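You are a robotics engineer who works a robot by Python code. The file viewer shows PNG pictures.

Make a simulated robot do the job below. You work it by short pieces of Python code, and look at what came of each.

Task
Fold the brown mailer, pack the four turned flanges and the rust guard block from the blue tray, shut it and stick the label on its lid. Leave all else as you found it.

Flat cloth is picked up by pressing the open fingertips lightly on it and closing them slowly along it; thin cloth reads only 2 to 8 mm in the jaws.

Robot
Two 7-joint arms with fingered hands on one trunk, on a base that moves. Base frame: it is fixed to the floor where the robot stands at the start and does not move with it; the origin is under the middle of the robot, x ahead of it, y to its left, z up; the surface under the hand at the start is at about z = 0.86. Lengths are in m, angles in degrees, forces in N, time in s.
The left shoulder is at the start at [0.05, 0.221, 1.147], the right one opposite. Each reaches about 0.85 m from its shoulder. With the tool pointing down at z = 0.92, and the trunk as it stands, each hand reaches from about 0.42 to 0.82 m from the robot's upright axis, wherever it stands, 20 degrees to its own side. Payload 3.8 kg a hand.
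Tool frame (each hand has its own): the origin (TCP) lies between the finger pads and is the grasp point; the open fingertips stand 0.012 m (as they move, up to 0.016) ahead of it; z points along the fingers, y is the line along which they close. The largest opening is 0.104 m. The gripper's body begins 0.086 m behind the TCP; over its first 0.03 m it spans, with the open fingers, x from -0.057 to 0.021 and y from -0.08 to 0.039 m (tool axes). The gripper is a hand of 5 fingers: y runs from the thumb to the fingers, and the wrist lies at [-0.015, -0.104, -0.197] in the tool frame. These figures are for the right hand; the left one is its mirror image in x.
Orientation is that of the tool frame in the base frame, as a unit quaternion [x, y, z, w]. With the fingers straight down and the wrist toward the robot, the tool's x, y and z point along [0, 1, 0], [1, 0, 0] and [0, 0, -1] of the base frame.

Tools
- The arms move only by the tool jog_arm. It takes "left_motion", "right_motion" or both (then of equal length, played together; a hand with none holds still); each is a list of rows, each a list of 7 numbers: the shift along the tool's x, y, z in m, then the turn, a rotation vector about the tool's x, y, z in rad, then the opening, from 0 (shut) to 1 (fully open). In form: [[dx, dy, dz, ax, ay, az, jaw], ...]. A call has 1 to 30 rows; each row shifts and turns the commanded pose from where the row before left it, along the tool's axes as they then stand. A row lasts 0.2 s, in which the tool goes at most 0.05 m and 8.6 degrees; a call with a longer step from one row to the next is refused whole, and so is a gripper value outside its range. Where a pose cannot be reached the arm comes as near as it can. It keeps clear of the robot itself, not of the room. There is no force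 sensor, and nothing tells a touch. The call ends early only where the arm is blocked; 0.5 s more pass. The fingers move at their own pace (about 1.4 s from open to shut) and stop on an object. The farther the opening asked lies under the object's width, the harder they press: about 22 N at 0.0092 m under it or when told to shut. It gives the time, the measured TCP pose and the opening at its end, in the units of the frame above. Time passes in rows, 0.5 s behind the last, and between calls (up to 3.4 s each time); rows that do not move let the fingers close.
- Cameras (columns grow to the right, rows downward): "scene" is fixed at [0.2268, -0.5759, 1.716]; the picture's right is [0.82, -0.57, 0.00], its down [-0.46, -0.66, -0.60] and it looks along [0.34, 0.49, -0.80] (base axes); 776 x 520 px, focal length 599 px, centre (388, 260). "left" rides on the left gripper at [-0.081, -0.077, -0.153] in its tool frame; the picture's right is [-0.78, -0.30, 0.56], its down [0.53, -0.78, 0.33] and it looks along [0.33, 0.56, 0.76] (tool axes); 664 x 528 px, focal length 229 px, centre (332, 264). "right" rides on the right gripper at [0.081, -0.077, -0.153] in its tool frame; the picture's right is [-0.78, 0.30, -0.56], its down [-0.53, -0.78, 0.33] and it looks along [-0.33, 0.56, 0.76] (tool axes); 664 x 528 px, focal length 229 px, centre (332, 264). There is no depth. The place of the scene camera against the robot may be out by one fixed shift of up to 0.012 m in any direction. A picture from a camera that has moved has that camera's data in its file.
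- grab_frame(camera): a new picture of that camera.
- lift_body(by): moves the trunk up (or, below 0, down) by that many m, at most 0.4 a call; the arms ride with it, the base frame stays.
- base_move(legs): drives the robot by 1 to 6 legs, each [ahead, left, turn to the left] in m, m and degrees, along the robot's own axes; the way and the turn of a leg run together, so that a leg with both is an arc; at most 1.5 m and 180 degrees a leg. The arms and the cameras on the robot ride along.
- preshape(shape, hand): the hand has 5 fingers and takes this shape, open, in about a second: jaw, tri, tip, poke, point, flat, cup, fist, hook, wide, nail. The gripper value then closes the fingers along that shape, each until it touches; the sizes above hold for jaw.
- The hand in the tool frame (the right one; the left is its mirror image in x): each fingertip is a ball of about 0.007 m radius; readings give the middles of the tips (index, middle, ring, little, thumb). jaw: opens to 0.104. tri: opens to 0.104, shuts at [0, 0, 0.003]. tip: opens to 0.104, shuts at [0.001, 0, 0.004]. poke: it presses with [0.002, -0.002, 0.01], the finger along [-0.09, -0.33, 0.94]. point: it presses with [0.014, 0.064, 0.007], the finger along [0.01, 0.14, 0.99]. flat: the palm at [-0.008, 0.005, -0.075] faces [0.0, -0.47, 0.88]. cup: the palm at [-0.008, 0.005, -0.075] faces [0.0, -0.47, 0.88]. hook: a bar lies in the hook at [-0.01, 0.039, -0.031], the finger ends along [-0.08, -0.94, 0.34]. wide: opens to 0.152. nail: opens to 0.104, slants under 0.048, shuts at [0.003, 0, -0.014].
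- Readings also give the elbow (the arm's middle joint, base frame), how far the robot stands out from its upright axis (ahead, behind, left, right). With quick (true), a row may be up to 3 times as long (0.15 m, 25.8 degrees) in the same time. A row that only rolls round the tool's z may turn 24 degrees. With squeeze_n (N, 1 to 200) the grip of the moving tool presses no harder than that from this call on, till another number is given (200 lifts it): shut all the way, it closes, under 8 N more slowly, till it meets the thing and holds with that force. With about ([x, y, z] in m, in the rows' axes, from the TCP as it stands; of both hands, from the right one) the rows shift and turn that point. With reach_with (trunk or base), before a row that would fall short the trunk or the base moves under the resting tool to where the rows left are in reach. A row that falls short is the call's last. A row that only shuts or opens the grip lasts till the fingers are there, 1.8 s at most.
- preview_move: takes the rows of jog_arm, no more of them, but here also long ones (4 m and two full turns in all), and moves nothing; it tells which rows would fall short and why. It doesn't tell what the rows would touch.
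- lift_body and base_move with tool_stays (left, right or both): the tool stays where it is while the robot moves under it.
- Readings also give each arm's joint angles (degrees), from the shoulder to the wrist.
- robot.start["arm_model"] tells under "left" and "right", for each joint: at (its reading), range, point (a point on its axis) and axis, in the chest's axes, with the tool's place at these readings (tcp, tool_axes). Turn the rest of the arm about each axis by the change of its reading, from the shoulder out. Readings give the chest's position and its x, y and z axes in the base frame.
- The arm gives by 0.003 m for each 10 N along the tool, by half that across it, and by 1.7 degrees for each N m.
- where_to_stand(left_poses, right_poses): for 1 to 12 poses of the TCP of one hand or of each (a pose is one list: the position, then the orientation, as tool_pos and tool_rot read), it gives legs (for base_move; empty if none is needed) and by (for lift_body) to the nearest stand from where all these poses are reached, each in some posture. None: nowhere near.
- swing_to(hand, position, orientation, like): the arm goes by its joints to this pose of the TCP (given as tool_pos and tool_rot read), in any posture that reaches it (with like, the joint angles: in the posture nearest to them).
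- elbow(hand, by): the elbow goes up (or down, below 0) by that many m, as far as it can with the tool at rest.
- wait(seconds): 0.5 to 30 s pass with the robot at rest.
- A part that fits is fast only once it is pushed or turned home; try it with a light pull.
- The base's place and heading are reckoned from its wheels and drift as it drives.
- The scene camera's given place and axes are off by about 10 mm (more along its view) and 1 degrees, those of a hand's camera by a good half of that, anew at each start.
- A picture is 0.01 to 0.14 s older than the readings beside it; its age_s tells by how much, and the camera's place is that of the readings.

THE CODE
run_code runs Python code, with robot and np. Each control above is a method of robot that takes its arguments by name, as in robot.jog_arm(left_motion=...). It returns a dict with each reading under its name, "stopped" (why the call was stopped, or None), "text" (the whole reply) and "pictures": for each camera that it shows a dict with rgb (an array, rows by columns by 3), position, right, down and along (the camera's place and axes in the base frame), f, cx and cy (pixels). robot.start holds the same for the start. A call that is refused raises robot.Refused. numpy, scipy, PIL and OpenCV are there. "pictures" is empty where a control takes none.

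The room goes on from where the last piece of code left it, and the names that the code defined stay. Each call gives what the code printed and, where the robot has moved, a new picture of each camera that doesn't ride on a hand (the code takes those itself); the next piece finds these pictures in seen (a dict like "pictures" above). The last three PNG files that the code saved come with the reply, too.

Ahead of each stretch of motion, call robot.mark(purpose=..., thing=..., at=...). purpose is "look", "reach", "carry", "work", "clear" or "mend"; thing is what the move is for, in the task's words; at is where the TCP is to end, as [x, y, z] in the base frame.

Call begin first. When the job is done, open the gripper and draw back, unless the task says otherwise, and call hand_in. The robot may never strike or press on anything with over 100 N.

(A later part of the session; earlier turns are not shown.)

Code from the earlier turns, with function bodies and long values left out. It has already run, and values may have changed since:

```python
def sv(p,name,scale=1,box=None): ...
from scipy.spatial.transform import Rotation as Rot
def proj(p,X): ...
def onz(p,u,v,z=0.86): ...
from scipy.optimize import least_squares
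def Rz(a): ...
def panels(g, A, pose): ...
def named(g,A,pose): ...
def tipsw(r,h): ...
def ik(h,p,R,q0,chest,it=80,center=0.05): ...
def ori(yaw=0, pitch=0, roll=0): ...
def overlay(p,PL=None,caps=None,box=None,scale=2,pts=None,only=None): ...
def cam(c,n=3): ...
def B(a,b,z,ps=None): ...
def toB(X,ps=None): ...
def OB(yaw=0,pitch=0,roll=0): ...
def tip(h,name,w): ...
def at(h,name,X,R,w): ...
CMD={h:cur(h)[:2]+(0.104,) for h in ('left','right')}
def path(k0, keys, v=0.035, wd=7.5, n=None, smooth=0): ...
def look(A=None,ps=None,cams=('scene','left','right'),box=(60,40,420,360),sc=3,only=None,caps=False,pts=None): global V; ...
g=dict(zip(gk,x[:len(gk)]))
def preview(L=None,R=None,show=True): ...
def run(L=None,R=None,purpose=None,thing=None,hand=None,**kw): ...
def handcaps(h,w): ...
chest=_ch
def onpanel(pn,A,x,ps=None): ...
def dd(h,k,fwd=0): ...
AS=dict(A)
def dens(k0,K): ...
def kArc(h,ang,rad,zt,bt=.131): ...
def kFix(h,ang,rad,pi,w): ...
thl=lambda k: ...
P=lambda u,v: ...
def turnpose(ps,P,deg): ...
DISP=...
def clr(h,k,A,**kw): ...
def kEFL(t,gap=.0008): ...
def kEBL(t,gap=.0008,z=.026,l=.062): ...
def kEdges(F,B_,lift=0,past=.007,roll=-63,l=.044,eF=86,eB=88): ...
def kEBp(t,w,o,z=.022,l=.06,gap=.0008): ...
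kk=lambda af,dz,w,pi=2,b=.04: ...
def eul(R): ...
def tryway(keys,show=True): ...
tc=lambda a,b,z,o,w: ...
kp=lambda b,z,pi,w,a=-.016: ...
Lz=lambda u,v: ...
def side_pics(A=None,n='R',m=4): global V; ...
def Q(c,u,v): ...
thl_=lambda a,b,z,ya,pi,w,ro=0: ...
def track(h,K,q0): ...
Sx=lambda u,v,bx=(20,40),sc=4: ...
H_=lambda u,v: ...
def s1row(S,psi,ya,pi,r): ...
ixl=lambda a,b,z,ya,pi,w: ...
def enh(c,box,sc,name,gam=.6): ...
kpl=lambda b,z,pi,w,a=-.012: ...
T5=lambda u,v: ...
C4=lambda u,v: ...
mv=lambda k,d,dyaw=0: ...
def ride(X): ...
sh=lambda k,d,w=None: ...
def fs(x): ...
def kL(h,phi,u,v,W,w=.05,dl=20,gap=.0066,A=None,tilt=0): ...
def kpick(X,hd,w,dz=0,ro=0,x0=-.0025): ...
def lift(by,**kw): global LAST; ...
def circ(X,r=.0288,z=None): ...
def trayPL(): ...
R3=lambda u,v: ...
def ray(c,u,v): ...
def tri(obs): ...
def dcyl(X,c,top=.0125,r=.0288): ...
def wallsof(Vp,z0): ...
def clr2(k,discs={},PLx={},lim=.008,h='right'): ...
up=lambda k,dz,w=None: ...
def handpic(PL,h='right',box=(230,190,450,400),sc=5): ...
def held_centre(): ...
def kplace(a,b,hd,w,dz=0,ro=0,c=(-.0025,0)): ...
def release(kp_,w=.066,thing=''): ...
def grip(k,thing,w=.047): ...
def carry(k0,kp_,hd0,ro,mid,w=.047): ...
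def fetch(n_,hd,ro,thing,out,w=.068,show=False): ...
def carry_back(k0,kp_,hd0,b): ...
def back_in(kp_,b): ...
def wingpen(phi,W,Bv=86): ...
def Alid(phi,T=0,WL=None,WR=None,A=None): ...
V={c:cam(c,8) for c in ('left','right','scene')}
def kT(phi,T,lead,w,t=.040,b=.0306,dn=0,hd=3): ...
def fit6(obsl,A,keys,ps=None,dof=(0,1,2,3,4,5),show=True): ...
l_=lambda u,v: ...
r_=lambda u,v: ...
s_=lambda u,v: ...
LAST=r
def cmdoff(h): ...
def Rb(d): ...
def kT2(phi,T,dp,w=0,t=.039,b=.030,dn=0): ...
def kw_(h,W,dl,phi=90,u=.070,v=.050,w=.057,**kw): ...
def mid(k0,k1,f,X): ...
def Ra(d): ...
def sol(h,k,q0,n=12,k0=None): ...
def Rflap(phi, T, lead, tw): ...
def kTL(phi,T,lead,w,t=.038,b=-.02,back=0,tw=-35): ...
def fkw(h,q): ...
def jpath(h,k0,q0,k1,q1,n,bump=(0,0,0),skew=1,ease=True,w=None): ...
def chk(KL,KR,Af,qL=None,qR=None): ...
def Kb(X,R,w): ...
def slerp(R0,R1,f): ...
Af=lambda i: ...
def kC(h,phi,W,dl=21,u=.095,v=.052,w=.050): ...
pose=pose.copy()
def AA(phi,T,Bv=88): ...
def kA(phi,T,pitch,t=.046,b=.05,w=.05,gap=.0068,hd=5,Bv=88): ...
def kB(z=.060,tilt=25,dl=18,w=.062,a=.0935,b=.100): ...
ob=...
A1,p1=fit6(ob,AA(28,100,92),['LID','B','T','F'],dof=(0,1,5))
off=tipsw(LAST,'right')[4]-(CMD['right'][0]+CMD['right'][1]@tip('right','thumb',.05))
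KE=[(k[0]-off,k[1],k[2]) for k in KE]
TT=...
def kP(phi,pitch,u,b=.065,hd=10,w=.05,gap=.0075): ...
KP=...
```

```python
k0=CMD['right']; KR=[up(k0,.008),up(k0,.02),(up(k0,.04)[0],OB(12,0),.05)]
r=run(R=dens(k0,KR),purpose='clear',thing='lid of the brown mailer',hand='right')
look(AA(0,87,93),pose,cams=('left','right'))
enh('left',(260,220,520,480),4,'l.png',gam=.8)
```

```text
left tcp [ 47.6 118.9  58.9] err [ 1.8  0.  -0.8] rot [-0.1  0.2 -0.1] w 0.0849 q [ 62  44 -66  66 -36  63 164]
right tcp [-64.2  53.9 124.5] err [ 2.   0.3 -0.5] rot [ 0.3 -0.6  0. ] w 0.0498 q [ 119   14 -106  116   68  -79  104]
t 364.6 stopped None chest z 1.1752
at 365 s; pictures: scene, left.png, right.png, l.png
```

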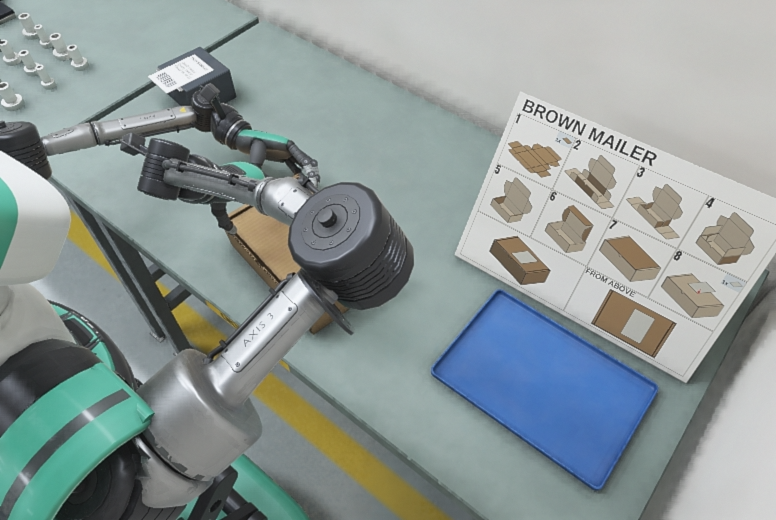

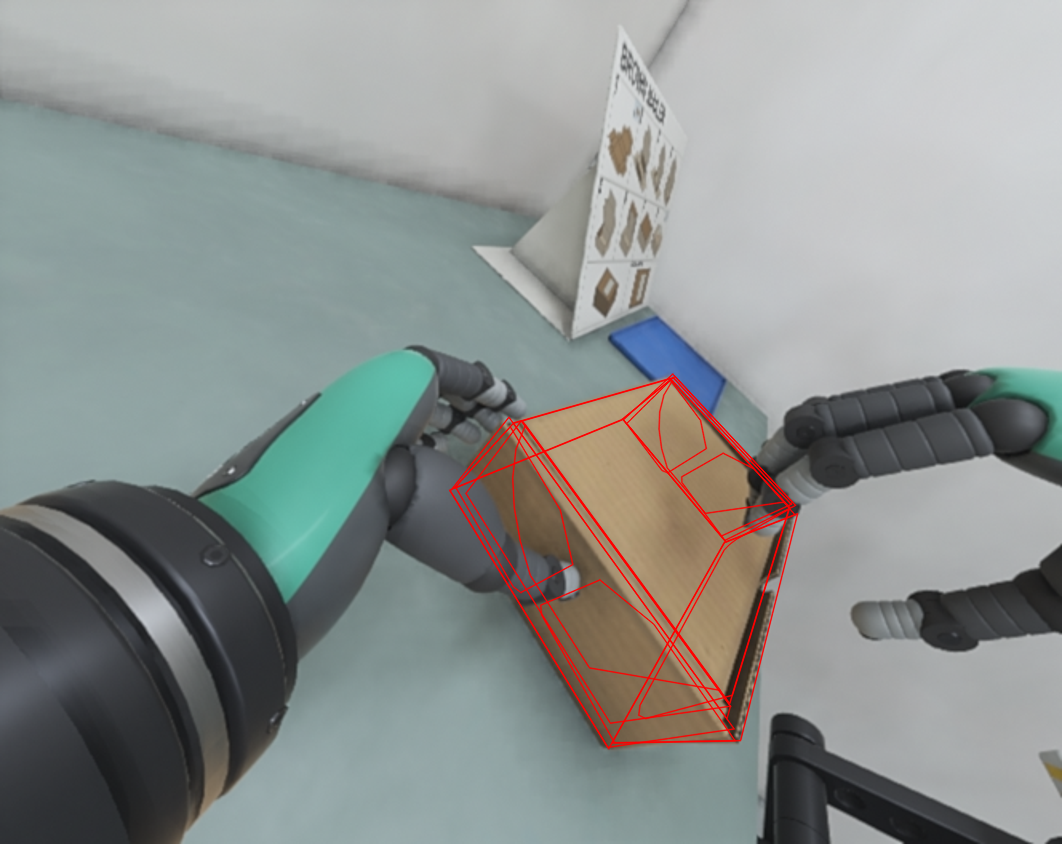

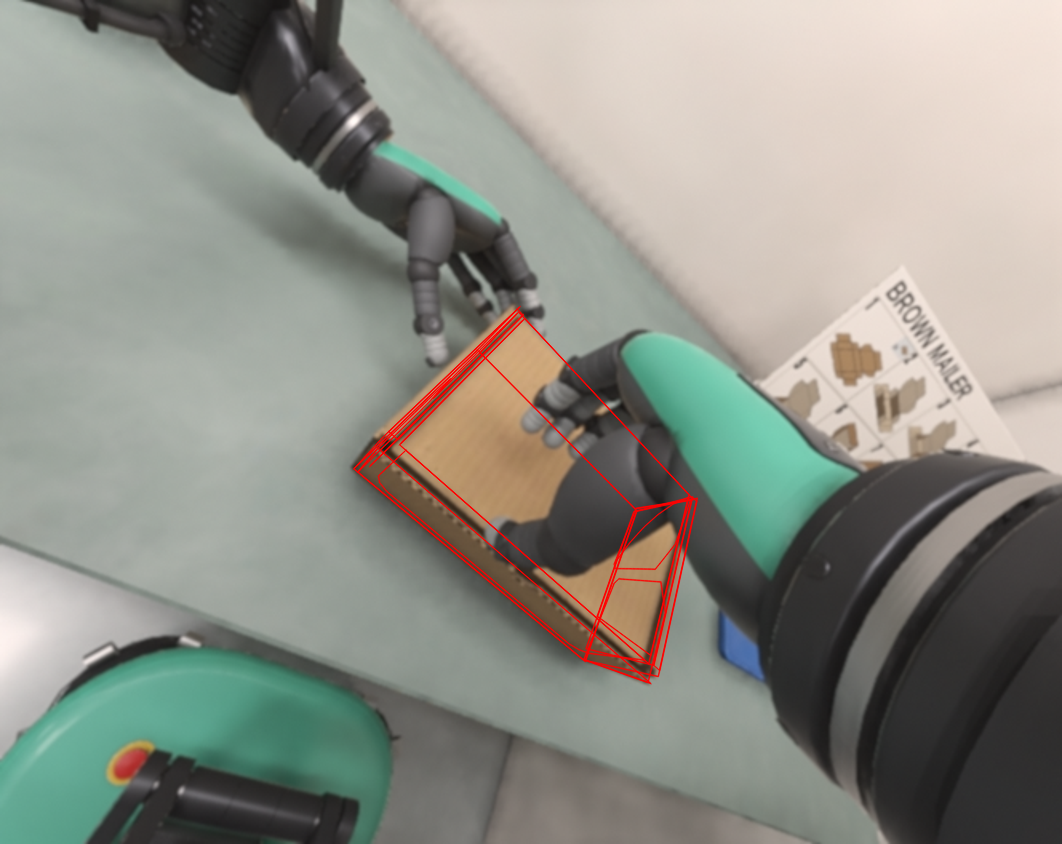

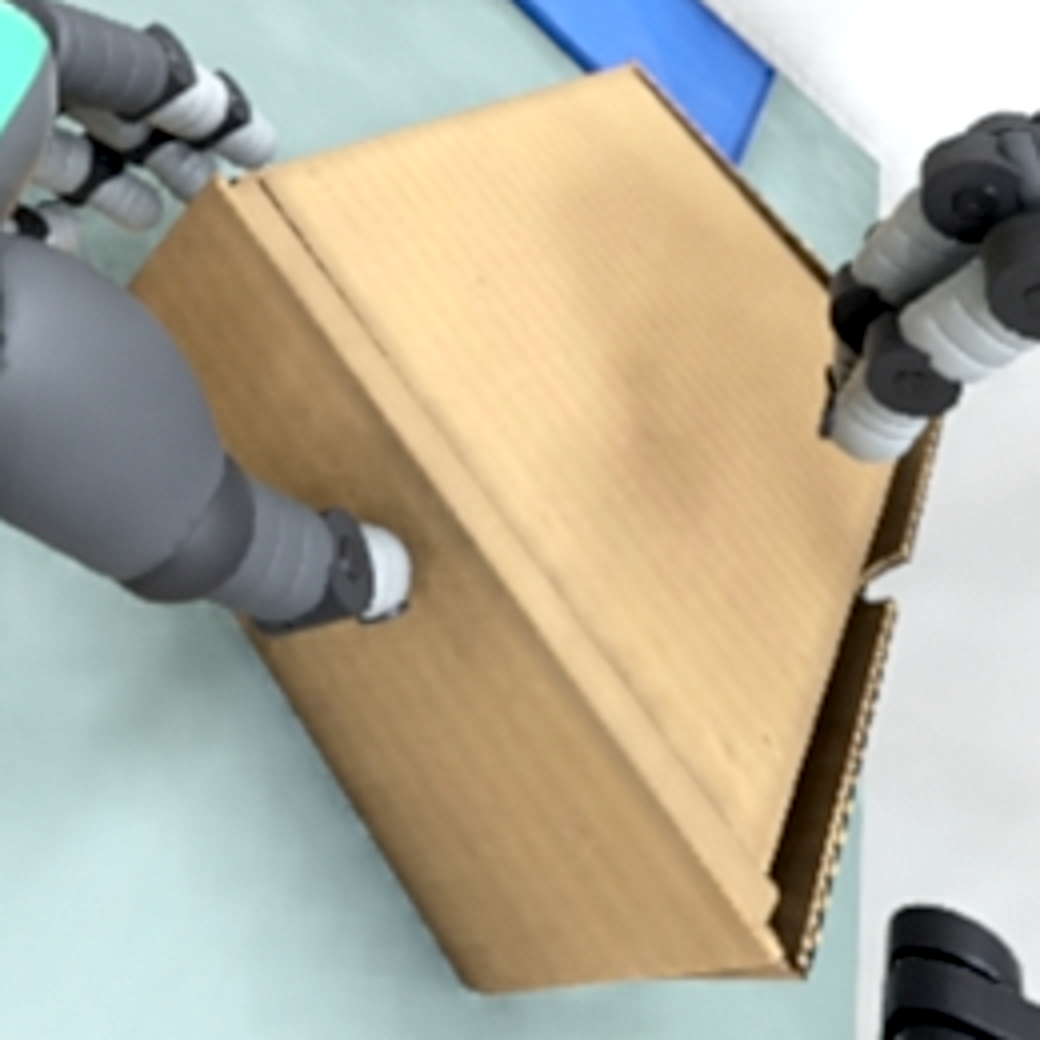

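```python
V['scene']=cam('scene'); sv(overlay(V['scene'],DISP,None,(0,0,330,200),3),'s.png')
print({k:np.round(toB(v)*1000).tolist() for k,v in DISP.items()})
for uv in ((10,100),(45,83),(78,62),(30,165)): print(uv,np.round(toB(onz(V['scene'],*uv,.861))*1000))
print(LAST['text'][-420:])
```

```text
{'dtop': [[44.0, 481.0, 70.0], [150.0, 486.0, 70.0], [145.0, 604.0, 70.0], [39.0, 598.0, 70.0]], 'label': [[123.0, 587.0, 71.0], [125.0, 509.0, 71.0], [10.0, 503.0, 71.0], [7.0, 580.0, 71.0]], 'd0': [[44.0, 481.0, 0.0], [150.0, 486.0, 0.0], [150.0, 486.0, 70.0], [44.0, 481.0, 70.0]], 'd1': [[150.0, 486.0, 0.0], [145.0, 604.0, 0.0], [145.0, 604.0, 70.0], [150.0, 486.0, 70.0]], 'd2': [[145.0, 604.0, 0.0], [39.0, 598.0, 0.0], [39.0, 598.0, 70.0], [145.0, 604.0, 70.0]], 'd3': [[39.0, 598.0, 0.0], [44.0, 481.0, 0.0], [44.0, 481.0, 70.0], [39.0, 598.0, 70.0]], 'card': [[211.0, -158.0, -2.0], [308.0, -567.0, -2.0], [448.0, -537.0, 264.0], [351.0, -128.0, 264.0]]}
(10, 100) [-240.  806.   -2.]
(45, 83) [-156.  814.   -2.]
(78, 62) [-66. 842.  -2.]
(30, 165) [-284.  571.   -1.]
 [118.9, 14.2, -105.5, 115.6, 67.8, -78.9, 104.2]
right_elbow: [0.3939, -0.2894, 1.2787]
right joints allow a turn about the tool's z of: [110.0, -240.0]
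trunk travel left (down, up): [-0.249, 0.207]
robot x, y, heading: [0.0167, -0.1228, 16.3]
stands out: [0.624, 0.385, 0.476, 0.337]
chest position: [0.021, -0.1201, 1.1752]
chest axes: [[0.9535, 0.2783, -0.1154], [-0.2802, 0.9599, -0.0001], [0.1108, 0.0324, 0.9933]]
at 365 s; pictures: s.png
```

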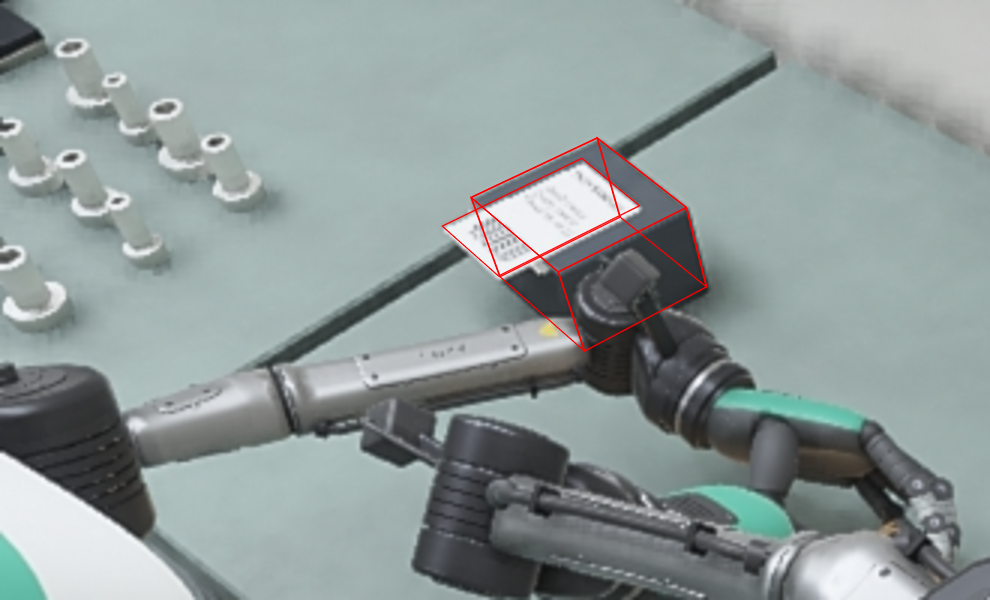

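```python
LB=DISP['label']; LC=LB.mean(0); Lax=(LB[0]+LB[1]-LB[2]-LB[3]); Lax/=np.linalg.norm(Lax); Lyaw=np.degrees(np.arctan2(Lax[1],Lax[0])); print(LC,Lyaw,Lyaw-pose[3])
Acl=AA(-1,87,93)
print([(n,np.round(a*1000),np.round(b*1000),r) for n,a,b,r in handcaps('left',0.002) if n in('thumb0','thumb1','thumb3','index3','index2','j6','flange','cam','bracket','palm')])
for pitch in (55,60,65,70):
  for back in (0,.05):
    R=ori(Lyaw,pitch); k=(LC-Lax*(.0575-.014+back)-R@np.array([0,-.001,.003]),R,.002 if back==0 else .03)
    for q0 in ([30,60,-30,80,0,40,80],[60,60,-70,80,30,40,60]):
        q,ep,er,Ps=ik('left',k[0],k[1],q0,chest()); print(pitch,back,q.round(),round(ep*1000),round(er),round(dd('left',k),3),'elbow',np.round(toB(Ps[3])*1000),clr('left',k,Acl,q=q.copy(),lim=.03)[38:])
for pitch in (60,70):
    R=OB(0,pitch); k=(B(-.0435,-.019,.10),R,.002)
    q,ep,er,Ps=ik('left',k[0],k[1],[10,30,-20,130,-20,-50,70],chest()); print('box',pitch,q.round(),round(ep*1000),round(er),round(dd('left',k),3),'elbow',np.round(toB(Ps[3])*1000),clr('left',k,Acl,q=q.copy(),lim=.03))
    print(robot.where_to_stand(left_poses=[list(map(float,np.r_[k[0],Rot.from_matrix(k[1]).as_quat()]))])['text'])
```

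```text
[0.4782 0.5618 0.933 ] 9.04016447900841 3.2440224091075205
[('index2', array([ -9.,  28., -31.]), array([-6., 17., -9.]), 0.0085), ('index3', array([-6., 17., -9.]), array([-6.,  8.,  4.]), 0.007), ('thumb0', array([ -0., -25., -85.]), array([ -0., -21., -54.]), 0.016), ('thumb1', array([ -0., -21., -54.]), array([ -0., -11., -15.]), 0.0105), ('thumb3', array([ -0., -11., -15.]), array([-0., -8.,  2.]), 0.007), ('palm', array([   1.,  -45., -119.]), array([ -8.,  20., -80.]), 0.016), ('palm', array([  16.,  -45., -119.]), array([ 16.,  20., -80.]), 0.016), ('palm', array([  31.,  -45., -119.]), array([ 42.,  20., -80.]), 0.016), ('flange', array([  15.,  -66., -147.]), array([  15.,  -85., -172.]), 0.034), ('j6', array([  15., -104., -197.]), array([  15., -104., -197.]), 0.046), ('cam', array([ -83.,  -76., -158.]), array([ -85.,  -80., -163.]), 0.026), ('bracket', array([ -83.,  -80., -158.]), array([ -10.,  -75., -160.]), 0.01)]
55 0 [ 3. 65. -3. 76. 13. 23. 52.] 0 0 0.525 elbow [-486.  400.  182.] x3,8 label:thumb3,-5 d2:ring3,26 d3:index3,8
55 0 [ 35.  82. -56.  76.  61.  34.  24.] 0 0 0.525 elbow [-465.  426.  257.] dex3,8 label:thumb3,-5 d2:ring3,26 d3:index3,8
55 0.05 [-19.  64.  16.  84.  15.  25.  51.] 0 0 0.5 elbow [-532.  394.  188.] ndex3,22
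55 0.05 [ 31.  91. -61.  84.  72.  42.  19.] 0 0 0.5 elbow [-491.  428.  295.] ndex3,22
60 0 [ 4. 60. -1. 74. 13. 28. 48.] 0 0 0.532 elbow [-482.  390.  161.] x3,9 label:thumb3,-4 d2:ring3,27 d3:index3,9
60 0 [ 32.  79. -55.  74.  63.  40.  22.] 0 0 0.532 elbow [-461.  424.  245.] dex3,9 label:thumb3,-4 d2:ring3,27 d3:index3,9
60 0.05 [-15.  60.  14.  82.  15.  29.  47.] 0 0 0.508 elbow [-529.  385.  168.] ndex3,24
60 0.05 [ 28.  89. -60.  82.  73.  48.  17.] 0 0 0.508 elbow [-486.  428.  283.] ndex3,24
65 0 [ 6. 56. -0. 70. 13. 33. 45.] 0 0 0.541 elbow [-476.  380.  144.] 3,10 label:thumb1,-4 d2:ring3,27 d3:index3,10 table:j6,17
65 0 [ 30.  76. -53.  70.  63.  46.  20.] 0 0 0.541 elbow [-456.  420.  231.] dex3,10 label:thumb1,-4 d2:ring3,27 d3:index3,10 table:j6,17
65 0.05 [-11.  56.  12.  79.  16.  34.  44.] 0 0 0.517 elbow [-523.  376.  151.] ndex3,26 table:j6,17
65 0.05 [ 25.  86. -58.  79.  73.  54.  16.] 0 0 0.517 elbow [-482.  427.  268.] ndex3,26 table:j6,17
70 0 [ 8. 52. -0. 67. 12. 39. 43.] 0 0 0.551 elbow [-466.  370.  130.] 3,11 label:thumb1,-3 d2:ring3,28 d3:index3,11 table:j6,-2
70 0 [ 29.  73. -51.  67.  62.  51.  20.] 0 0 0.551 elbow [-450.  415.  214.] dex3,11 label:thumb1,-3 d2:ring3,28 d3:index3,11 table:j6,-2
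70 0.05 [-7. 53. 10. 75. 16. 40. 41.] 0 0 0.527 elbow [-514.  368.  136.] dex3,28 table:j6,-2
70 0.05 [ 22.  82. -55.  75.  72.  59.  16.] 0 0 0.527 elbow [-477.  424.  250.] ndex3,28 table:j6,-2
box 60 [ -0.  23. -51. 131. -73. -47.  71.] 0 0 0.311 elbow [-489.  226.   30.] q[0, 23, -52, 131, -72, -47, 71] F:thumb1,20 LID:thumb3,13 T:thumb1,19
legs: []
by: 0.0
box 70 [  2.  26. -54. 125. -92. -48.  90.] 0 0 0.339 elbow [-482.  241.   35.] q[4, 27, -56, 125, -91, -50, 90] F:thumb1,13 LID:thumb1,12 T:thumb1,14
legs: []
by: 0.0
at 365 s; pictures: scene
```

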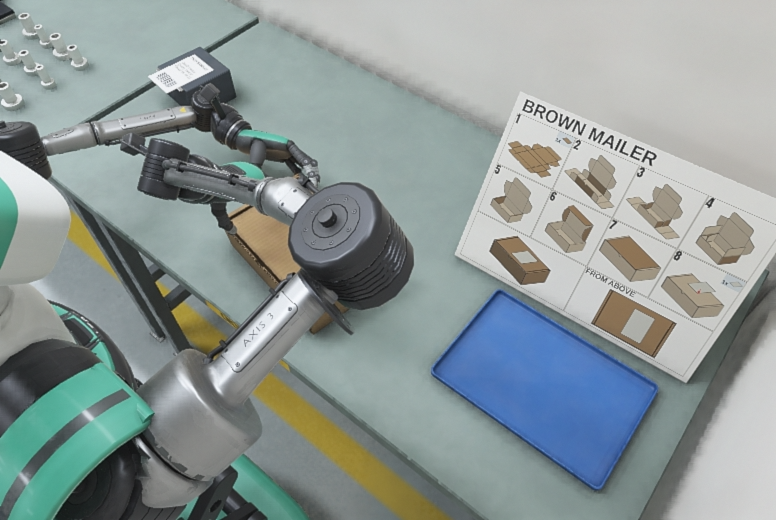

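```python
def kLab(d,w,pitch=64,dz=0,side=0):
    R=ori(Lyaw,pitch); Ln=np.array([-Lax[1],Lax[0],0]); return (LC-Lax*(.0575-d)+Ln*side+[0,0,dz]-R@np.array([0,-.001,.003]),R,w)
kp=kLab(-.045,.036,pitch=62,dz=.004); k0=CMD['left']
KL=path(k0,[sh(k0,(.008,.035,.035),.075),Kb((20,270,170),slerp(k0[1],kp[1],.4),.05),Kb((-45,480,125),slerp(k0[1],kp[1],.85),.036),kp],v=.042,wd=8,smooth=2)
k0=CMD['right']; kwait=Kb((50,-115,150),OB(80,14),.034)
KR=path(k0,[Kb((-10,5,160),OB(45,6),.04),kwait],v=.035,wd=7.5,smooth=1); print(len(KL),len(KR))
KR+=[KR[-1]]*(len(KL)-len(KR))
chk(KL,KR,Acl); preview(L=KL+[kLab(.012,.036)],R=KR)
```

```text
14 10
0 L[50, 148, 87] 0.55 q[73, 49, -80, 66, -25, 62, 160] SL:middle3,10 | R[-55, 44, 132] 0.37 q[114, 21, -101, 119, 63, -78, 94] 
1 L[46, 177, 109] 0.53 q[82, 57, -90, 74, -19, 56, 156]  | R[-43, 34, 139] 0.36 q[110, 27, -97, 120, 60, -76, 84] 
2 L[40, 201, 125] 0.51 q[89, 64, -96, 81, -18, 49, 152]  | R[-31, 23, 147] 0.36 q[106, 33, -94, 122, 59, -72, 74] 
3 L[34, 223, 140] 0.49 q[93, 70, -99, 88, -19, 43, 151]  | R[-20, 11, 152] 0.35 q[102, 38, -90, 122, 59, -68, 62] 
4 L[26, 248, 149] 0.47 q[94, 76, -98, 94, -22, 38, 149]  | R[-8, -6, 155] 0.35 q[98, 44, -86, 122, 62, -62, 50] 
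5 L[18, 276, 154] 0.45 q[92, 82, -95, 98, -24, 34, 146]  | R[4, -23, 157] 0.36 q[95, 49, -82, 121, 68, -57, 36] 
6 L[9, 305, 157] 0.44 q[86, 87, -90, 101, -23, 29, 139]  | R[15, -45, 156] 0.36 q[90, 54, -79, 120, 76, -53, 20] 
7 L[-1, 338, 154] 0.43 q[79, 92, -85, 103, -15, 25, 126]  | R[27, -69, 154] 0.38 q[86, 58, -75, 117, 87, -50, 2] 
8 L[-12, 372, 148] 0.43 q[75, 96, -84, 104, 2, 22, 104]  | R[38, -92, 152] 0.40 q[81, 60, -70, 112, 98, -51, -16] 
9 L[-22, 408, 140] 0.43 q[75, 99, -88, 103, 23, 23, 79]  | R[50, -115, 150] 0.42 q[75, 61, -63, 107, 107, -55, -32] 
10 L[-32, 443, 131] 0.44 q[75, 100, -92, 101, 41, 26, 56]  | R[50, -115, 150] 0.42 q[73, 60, -60, 107, 106, -57, -32] 
11 L[-39, 477, 119] 0.46 q[71, 99, -94, 97, 56, 33, 38]  | R[50, -115, 150] 0.42 q[70, 59, -57, 107, 105, -58, -32] 
12 L[-42, 509, 101] 0.48 q[65, 96, -93, 91, 67, 42, 25]  | R[50, -115, 150] 0.42 q[69, 59, -55, 107, 104, -59, -31] 
13 L[-38, 539, 77] 0.51 q[57, 90, -91, 83, 75, 52, 16]  | R[50, -115, 150] 0.42 q[67, 58, -53, 107, 103, -60, -31] 
preview(15 rows): every row is in reach
at 365 s; pictures: scene
```

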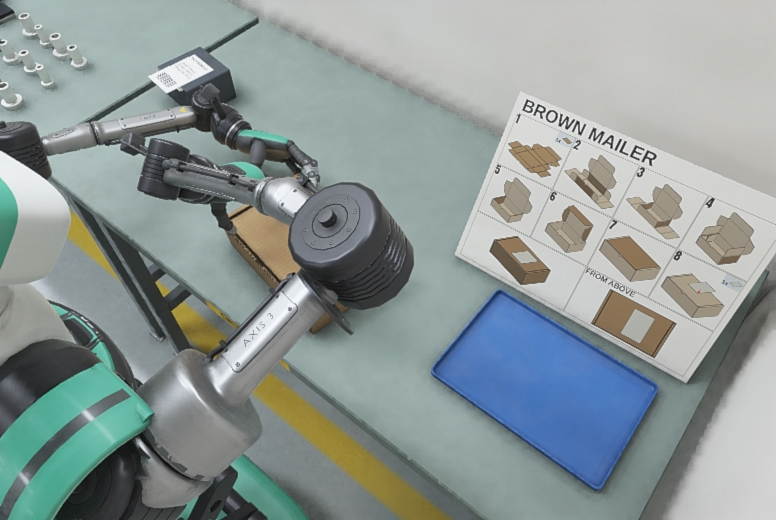

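```python
k0=CMD['left']
KL=path(k0,[sh(k0,(.016,.032,.038),.085),Kb((20,270,172),slerp(k0[1],kp[1],.4),.05),Kb((-45,480,127),slerp(k0[1],kp[1],.85),.036),kp],v=.042,wd=8,smooth=2)
KR=KR[:10]+[KR[9]]*(len(KL)-10)
q=np.array(LAST['left_joint angles'],float)
for k in KL: print(np.round(toB(k[0])*1000),clr('left',k,Acl,q=q,lim=.035))
r=run(L=KL,R=KR,purpose='reach',thing='label',hand='left')
look(Acl,pose,box=(0,0,460,360),sc=2)
sv(overlay(V['left'],DISP,None,(200,180,520,440),3),'l.png')
```

```text
[ 56. 145.  89.] q[74, 48, -80, 65, -25, 63, 160] B:middle3,20 LID:middle3,23 EBL:middle3,20 SL:middle3,16 RL:middle3,20 IL:middle3,22 WL:middle3,25
[ 52. 174. 111.] q[83, 55, -90, 72, -19, 56, 156] 
[ 45. 198. 127.] q[90, 63, -97, 80, -17, 50, 153] 
[ 37. 221. 142.] q[94, 69, -100, 88, -19, 43, 151] 
[ 28. 247. 151.] q[95, 76, -99, 93, -22, 38, 149] 
[ 19. 275. 157.] q[93, 82, -96, 98, -25, 34, 146] 
[ 10. 305. 159.] q[87, 87, -90, 101, -24, 29, 140] 
[ -1. 337. 156.] q[80, 92, -85, 103, -15, 25, 127] 
[-12. 372. 150.] q[76, 96, -84, 104, 1, 22, 105] 
[-22. 407. 142.] q[76, 99, -88, 103, 22, 22, 80] 
[-32. 442. 133.] q[76, 100, -93, 101, 40, 26, 57] 
[-39. 477. 121.] q[72, 100, -94, 97, 56, 33, 38] 
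[-42. 509. 102.] q[65, 96, -94, 91, 67, 42, 25] 
[-38. 539.  77.] q[57, 90, -91, 83, 75, 52, 16] label:index3,35 table:j6,33
left tcp [-38.1 538.2  76.1] err [-0.  -0.5 -0.7] rot [ 0.1  0.2 -0.1] w 0.0342 q [ 57  88 -93  81  75  53  16]
right tcp [  52.7 -112.9  148.1] err [ 2.7  2.1 -1.9] rot [ 0.4 -0.4 -0.3] w 0.0352 q [ 106   62 -102  106  124  -41  -41]
t 368.4 stopped None chest z 1.1828
at 368 s; pictures: scene, left.png, right.png, l.png
```

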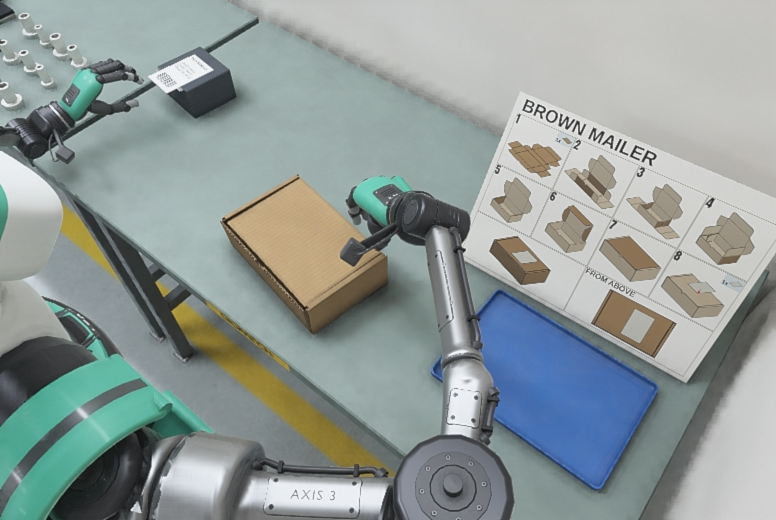

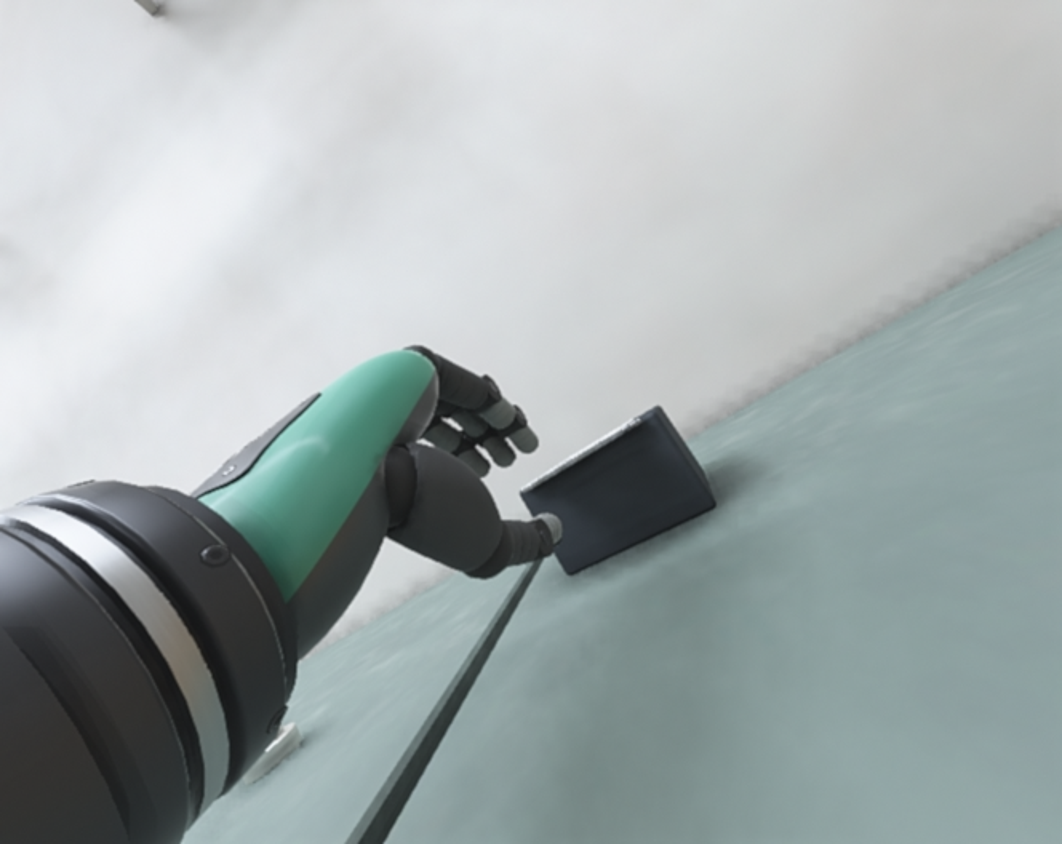

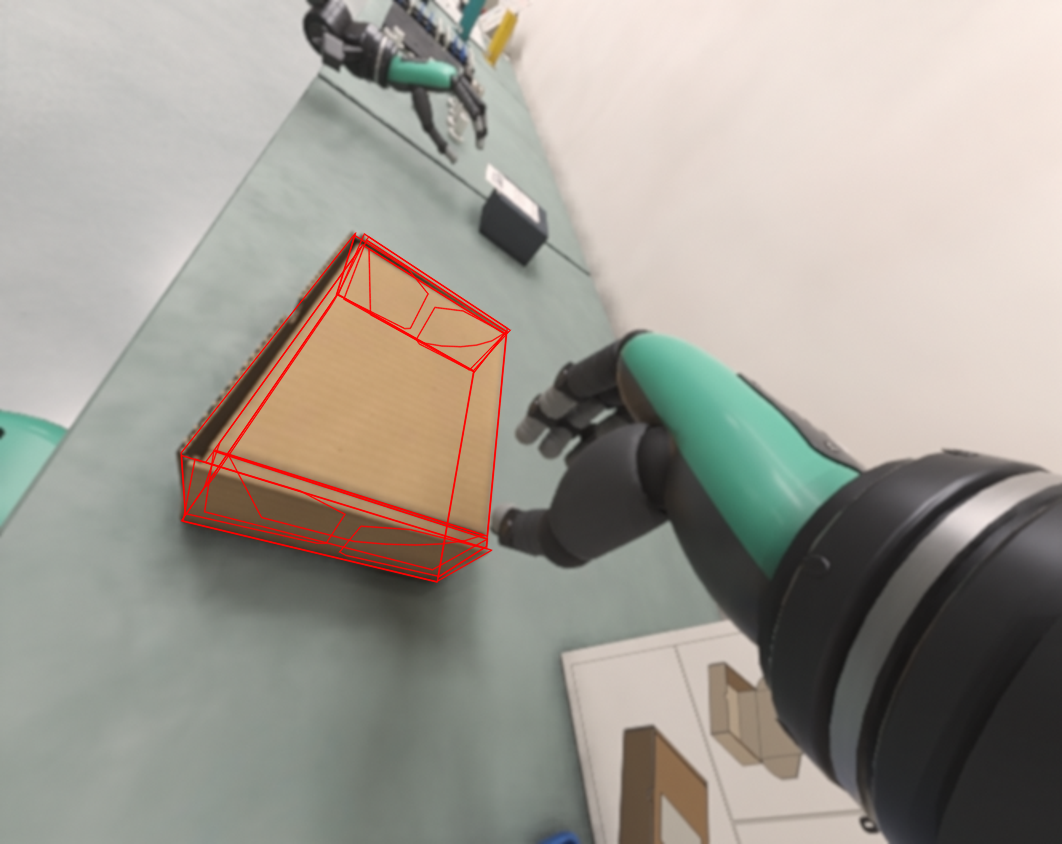

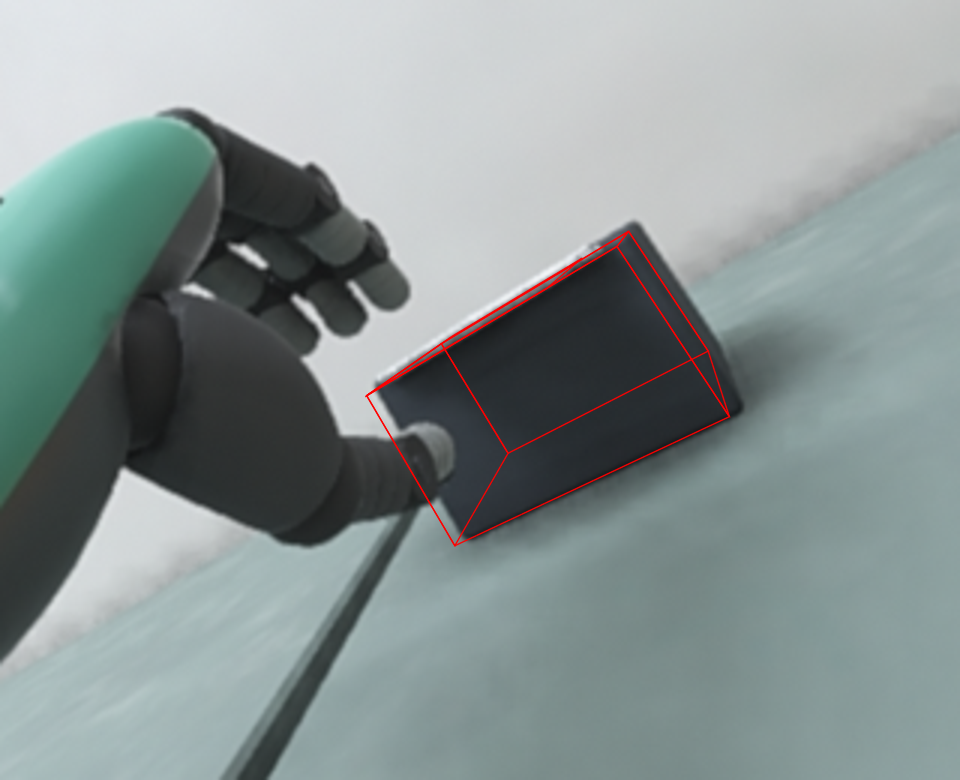

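```python
enh('scene',(70,35,250,130),7,'s.png',gam=1)
enh('left',(305,240,465,370),7,'l.png',gam=.6)
enh('right',(250,60,360,175),8,'r.png',gam=1)
```

```text
at 368 s; pictures: s.png, l.png, r.png
```

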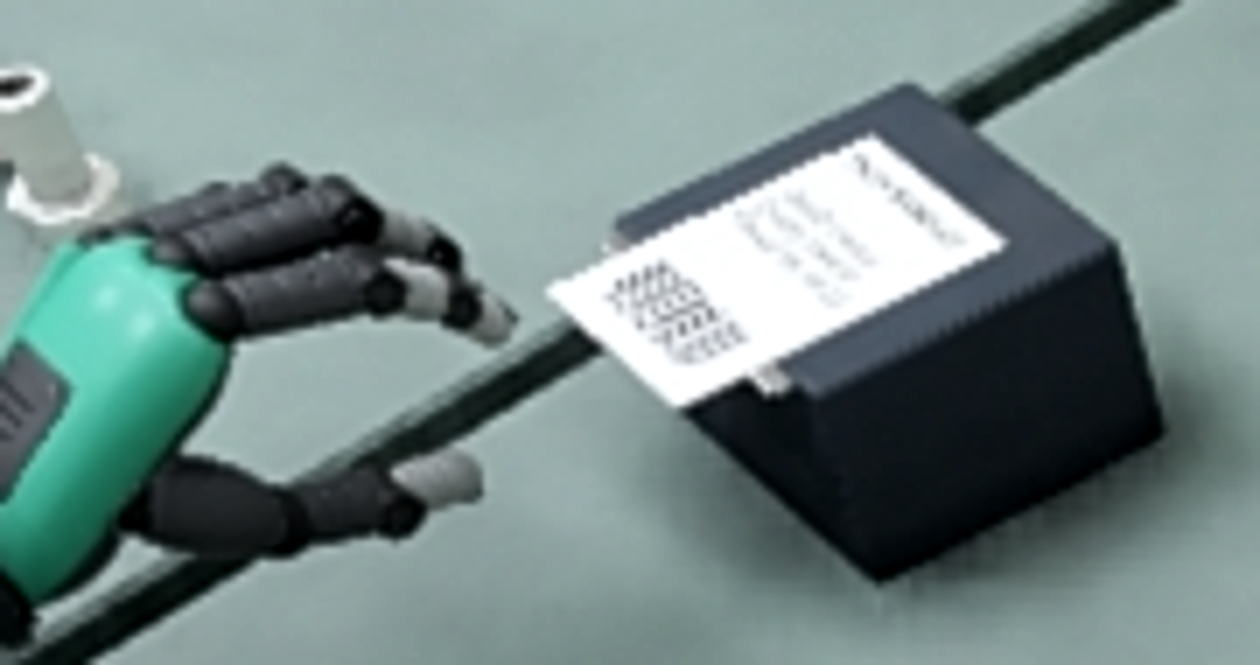

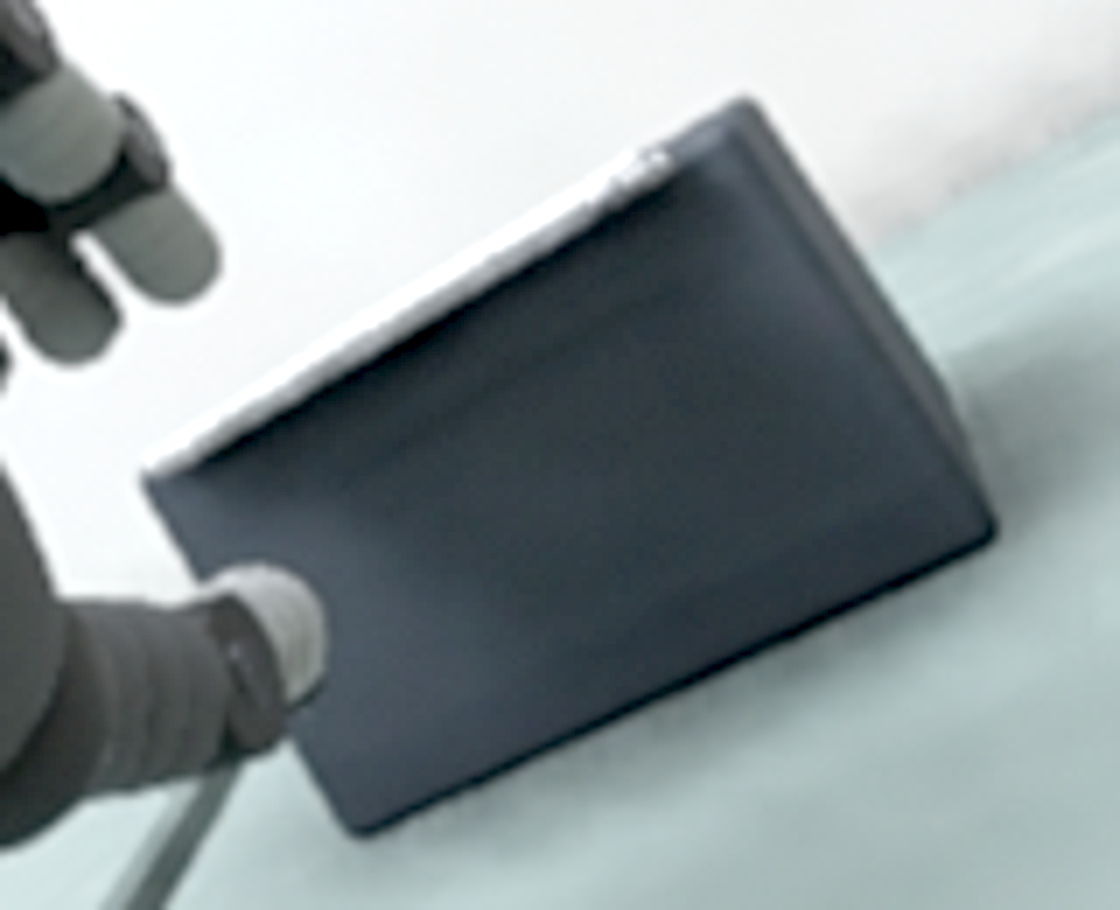

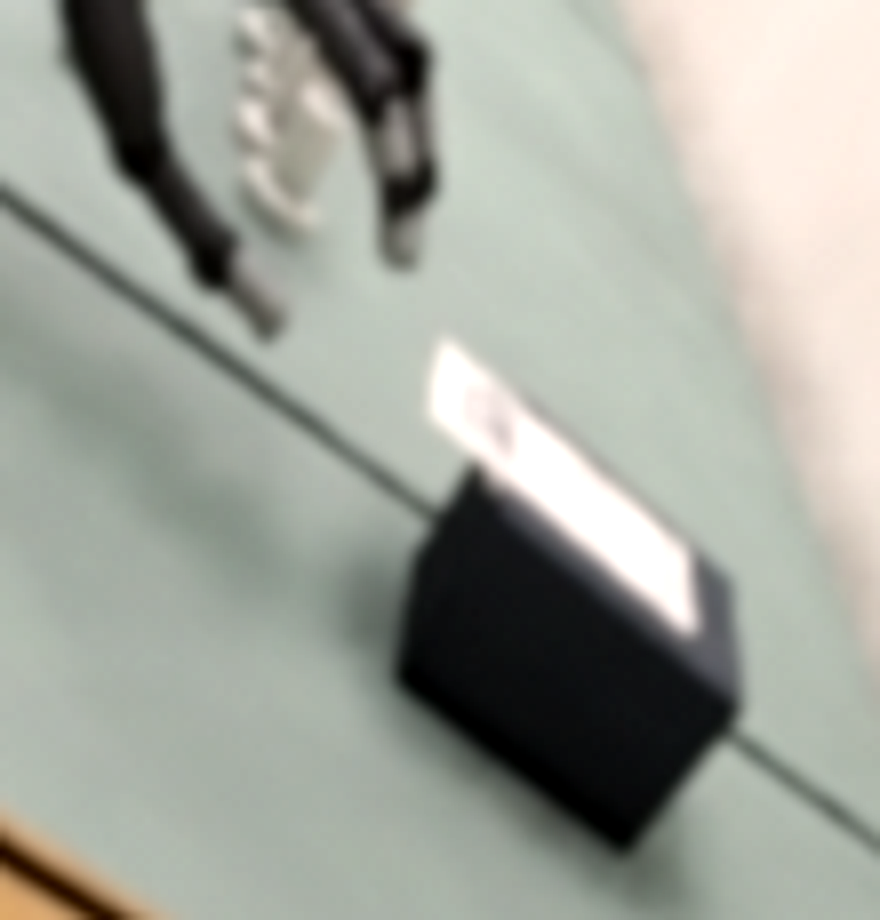

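```python
tw=tipsw(LAST,'left')
obs=[('scene','th',(460,476)),('scene','ix',(495,322)),('scene','tBL',(908,82)),('scene','tBR',(1117,246)),('scene','tFR',(812,397)),('scene','tFL',(615,220)),('scene','bFR',(879,584)),('scene','bBR',(1167,430)),
('scene','NL',(545,290)),('scene','NR',(676,408)),('scene','FL',(871,132)),('scene','FR',(1009,243)),
('right','th',(265,317)),('right','ix',(400,248)),('right','NL',(444,338)),('right','NR',(428,412)),('right','FR',(697,638)),('right','FL',(690,545)),('right','bFR',(396,680)),('right','bBR',(625,858)),('right','tBR',(742,712)),
('left','tFL',(141,478)),('left','tFR',(728,112)),('left','bFR',(997,538)),('left','bFL',(358,840)),('left','th',(280,618)),('left','ix',(172,258))]
def dmodel(x):
    c=np.r_[x[0],x[1],0]; R=Rz(x[2]); L,W,Hh,z0,la,lb,LL,LW,lz,ly=x[3:13]; P={'th':tw[4],'ix':tw[0]}
    for n,sa in (('F',-1),('B',1)):
        for m,sb in (('L',1),('R',-1)):
            P['t'+n+m]=c+R@[sa*L/2,sb*W/2,z0+Hh]; P['b'+n+m]=c+R@[sa*L/2,sb*W/2,z0]
            P[('N' if sa<0 else 'F')+m]=c+R@[la,lb,z0+Hh+lz]+Rz(x[2]+ly)@[sa*LL/2,sb*LW/2,0]
    return P
def f(x):
    P=dmodel(x); o=[]; off={'scene':x[13:15],'right':x[15:17],'left':x[17:19]}
    for c,n,uv in obs: o+=list((proj(V[c],P[n])+off[c]-Q(c,*uv))*(.6 if n in('th','ix') else 1))
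    return np.r_[o,(x[6]-.861)/.002,(x[11]-.001)/.0005,x[8]/.002,x[12]/.5,x[13:15]/4,x[15:17]/3,x[17:19]/1]
DC=DISP['dtop'].mean(0)
s=least_squares(f,np.r_[DC[0],DC[1],Lyaw-1,.106,.118,.071,.861,-.028,0,.115,.077,.001,0,np.zeros(6)],x_scale=np.r_[.001,.001,1,np.ones(9)*.001,1,np.ones(6)])
print(s.x.round(4)); print(s.fun.round(1)); P=dmodel(s.x)
LBn=np.array([P[n] for n in ('FL','FR','NR','NL')]); print((LBn-LB)*1000, np.round(toB(LBn)*1000))
```

```text
[ 0.5058  0.5558  8.318   0.1063  0.1159  0.072   0.8628 -0.0294  0.001   0.1151  0.0781  0.0011  0.0294  0.0506  0.0502  0.2414  0.634   0.0576 -0.0177]
[-0.1 -0.2 -0.2  0.3  0.3 -0.1 -0.1 -0.5  0.4 -0.6 -0.2  0.  -0.1  0.1 -0.3  0.6 -0.2 -0.1  0.3  0.   0.1  0.3  0.1  0.2  0.4 -0.5 -0.2 -0.2 -0.3 -0.   0.1
  0.  -0.3 -0.2 -0.3  0.9 -0.3  0.3  0.2 -0.1  0.7 -0.6 -0.3 -0.7 -0.2  1.2  0.8 -0.2 -0.3  0.  -1.3  1.   1.2 -1.5  0.9  0.3  0.5  0.1  0.   0.   0.1  0.2
  0.1 -0. ]
[[ -2.2235 -10.0261   2.9292]
 [ -1.2862  -9.9366   2.9292]
 [ -1.2343  -9.0926   2.9292]
 [ -1.5129  -7.9307   2.9292]] [[120. 577.  73.]
 [123. 499.  73.]
 [  8. 494.  73.]
 [  5. 572.  73.]]
at 368 s; pictures: none, as the robot has not moved
```

```python
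LB=LBn; LC=LB.mean(0); Lyaw=float(s.x[2]+s.x[12]); Lax=Rz(Lyaw)@[1,0,0]
DISP['label']=LB; DISP['dtop']=np.array([P[n] for n in ('tFR','tBR','tBL','tFL')])
for i,(a_,b_) in enumerate((('FR','BR'),('BR','BL'),('BL','FL'),('FL','FR'))): DISP['d%d'%i]=np.array([P['b'+a_],P['b'+b_],P['t'+b_],P['t'+a_]])
DISP0={k:v.copy() for k,v in DISP.items()}
KL=[kLab(-.022,.033,pitch=63.5),kLab(-.002,.03,pitch=65,dz=-.001),kLab(.010,.026,pitch=65.5,dz=-.001),kLab(.014,.02,pitch=65.5,dz=-.001),kLab(.014,0,pitch=65.5,dz=-.001)]
q=np.array(LAST['left_joint angles'],float)
for k in KL: print(np.round(toB(k[0])*1000),clr('left',k,Acl,q=q,lim=.025))
r=run(L=KL,purpose='reach',thing='label',hand='left')
V={c:cam(c) for c in ('scene','left','right')}
print(LAST['left_fingertips'])
sv(overlay(V['scene'],{'l':LB,'d':DISP['dtop']},None,(70,35,250,130),7),'s.png')
enh('left',(280,200,520,380),5,'l.png',gam=.7)
enh('right',(250,60,360,175),8,'r.png',gam=1)
```

```text
[-18. 532.  76.] q[52, 85, -86, 78, 75, 52, 16] label:middle3,17
[  2. 533.  75.] q[49, 80, -81, 74, 73, 52, 17] label:index3,13 table:j6,19
[ 14. 533.  75.] q[47, 78, -77, 71, 71, 51, 17] dtop:index3,17 label:thumb1,8 d3:index3,17 table:j6,17
[ 18. 534.  75.] q[45, 77, -73, 71, 70, 50, 18] dtop:index3,13 label:thumb1,3 d3:index3,13 table:j6,17
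[ 18. 534.  75.] q[43, 77, -71, 71, 69, 50, 18] dtop:index3,11 label:thumb1,-4 d3:index3,11 table:j6,17
left tcp [ 18.5 533.   75.6] err [ 0.4 -0.5  1. ] rot [ 0.2 -0.2  0.2] w 0.0009 q [ 58  78 -90  70  74  53  17]
right tcp [  52.7 -113.2  148.1] err [ 2.7  1.8 -1.9] rot [ 0.3 -0.5 -0.4] w 0.0352 q [ 106   62 -102  106  124  -41  -41]
t 371.1 stopped None chest z 1.1828
[[-0.005, 0.0056, 0.0042], [0.0112, 0.0061, 0.0033], [0.0279, 0.0035, 0.0006], [0.042, 0.0036, -0.012], [0.0003, -0.0053, 0.0023]]
at 371 s; pictures: scene, s.png, l.png, r.png
```

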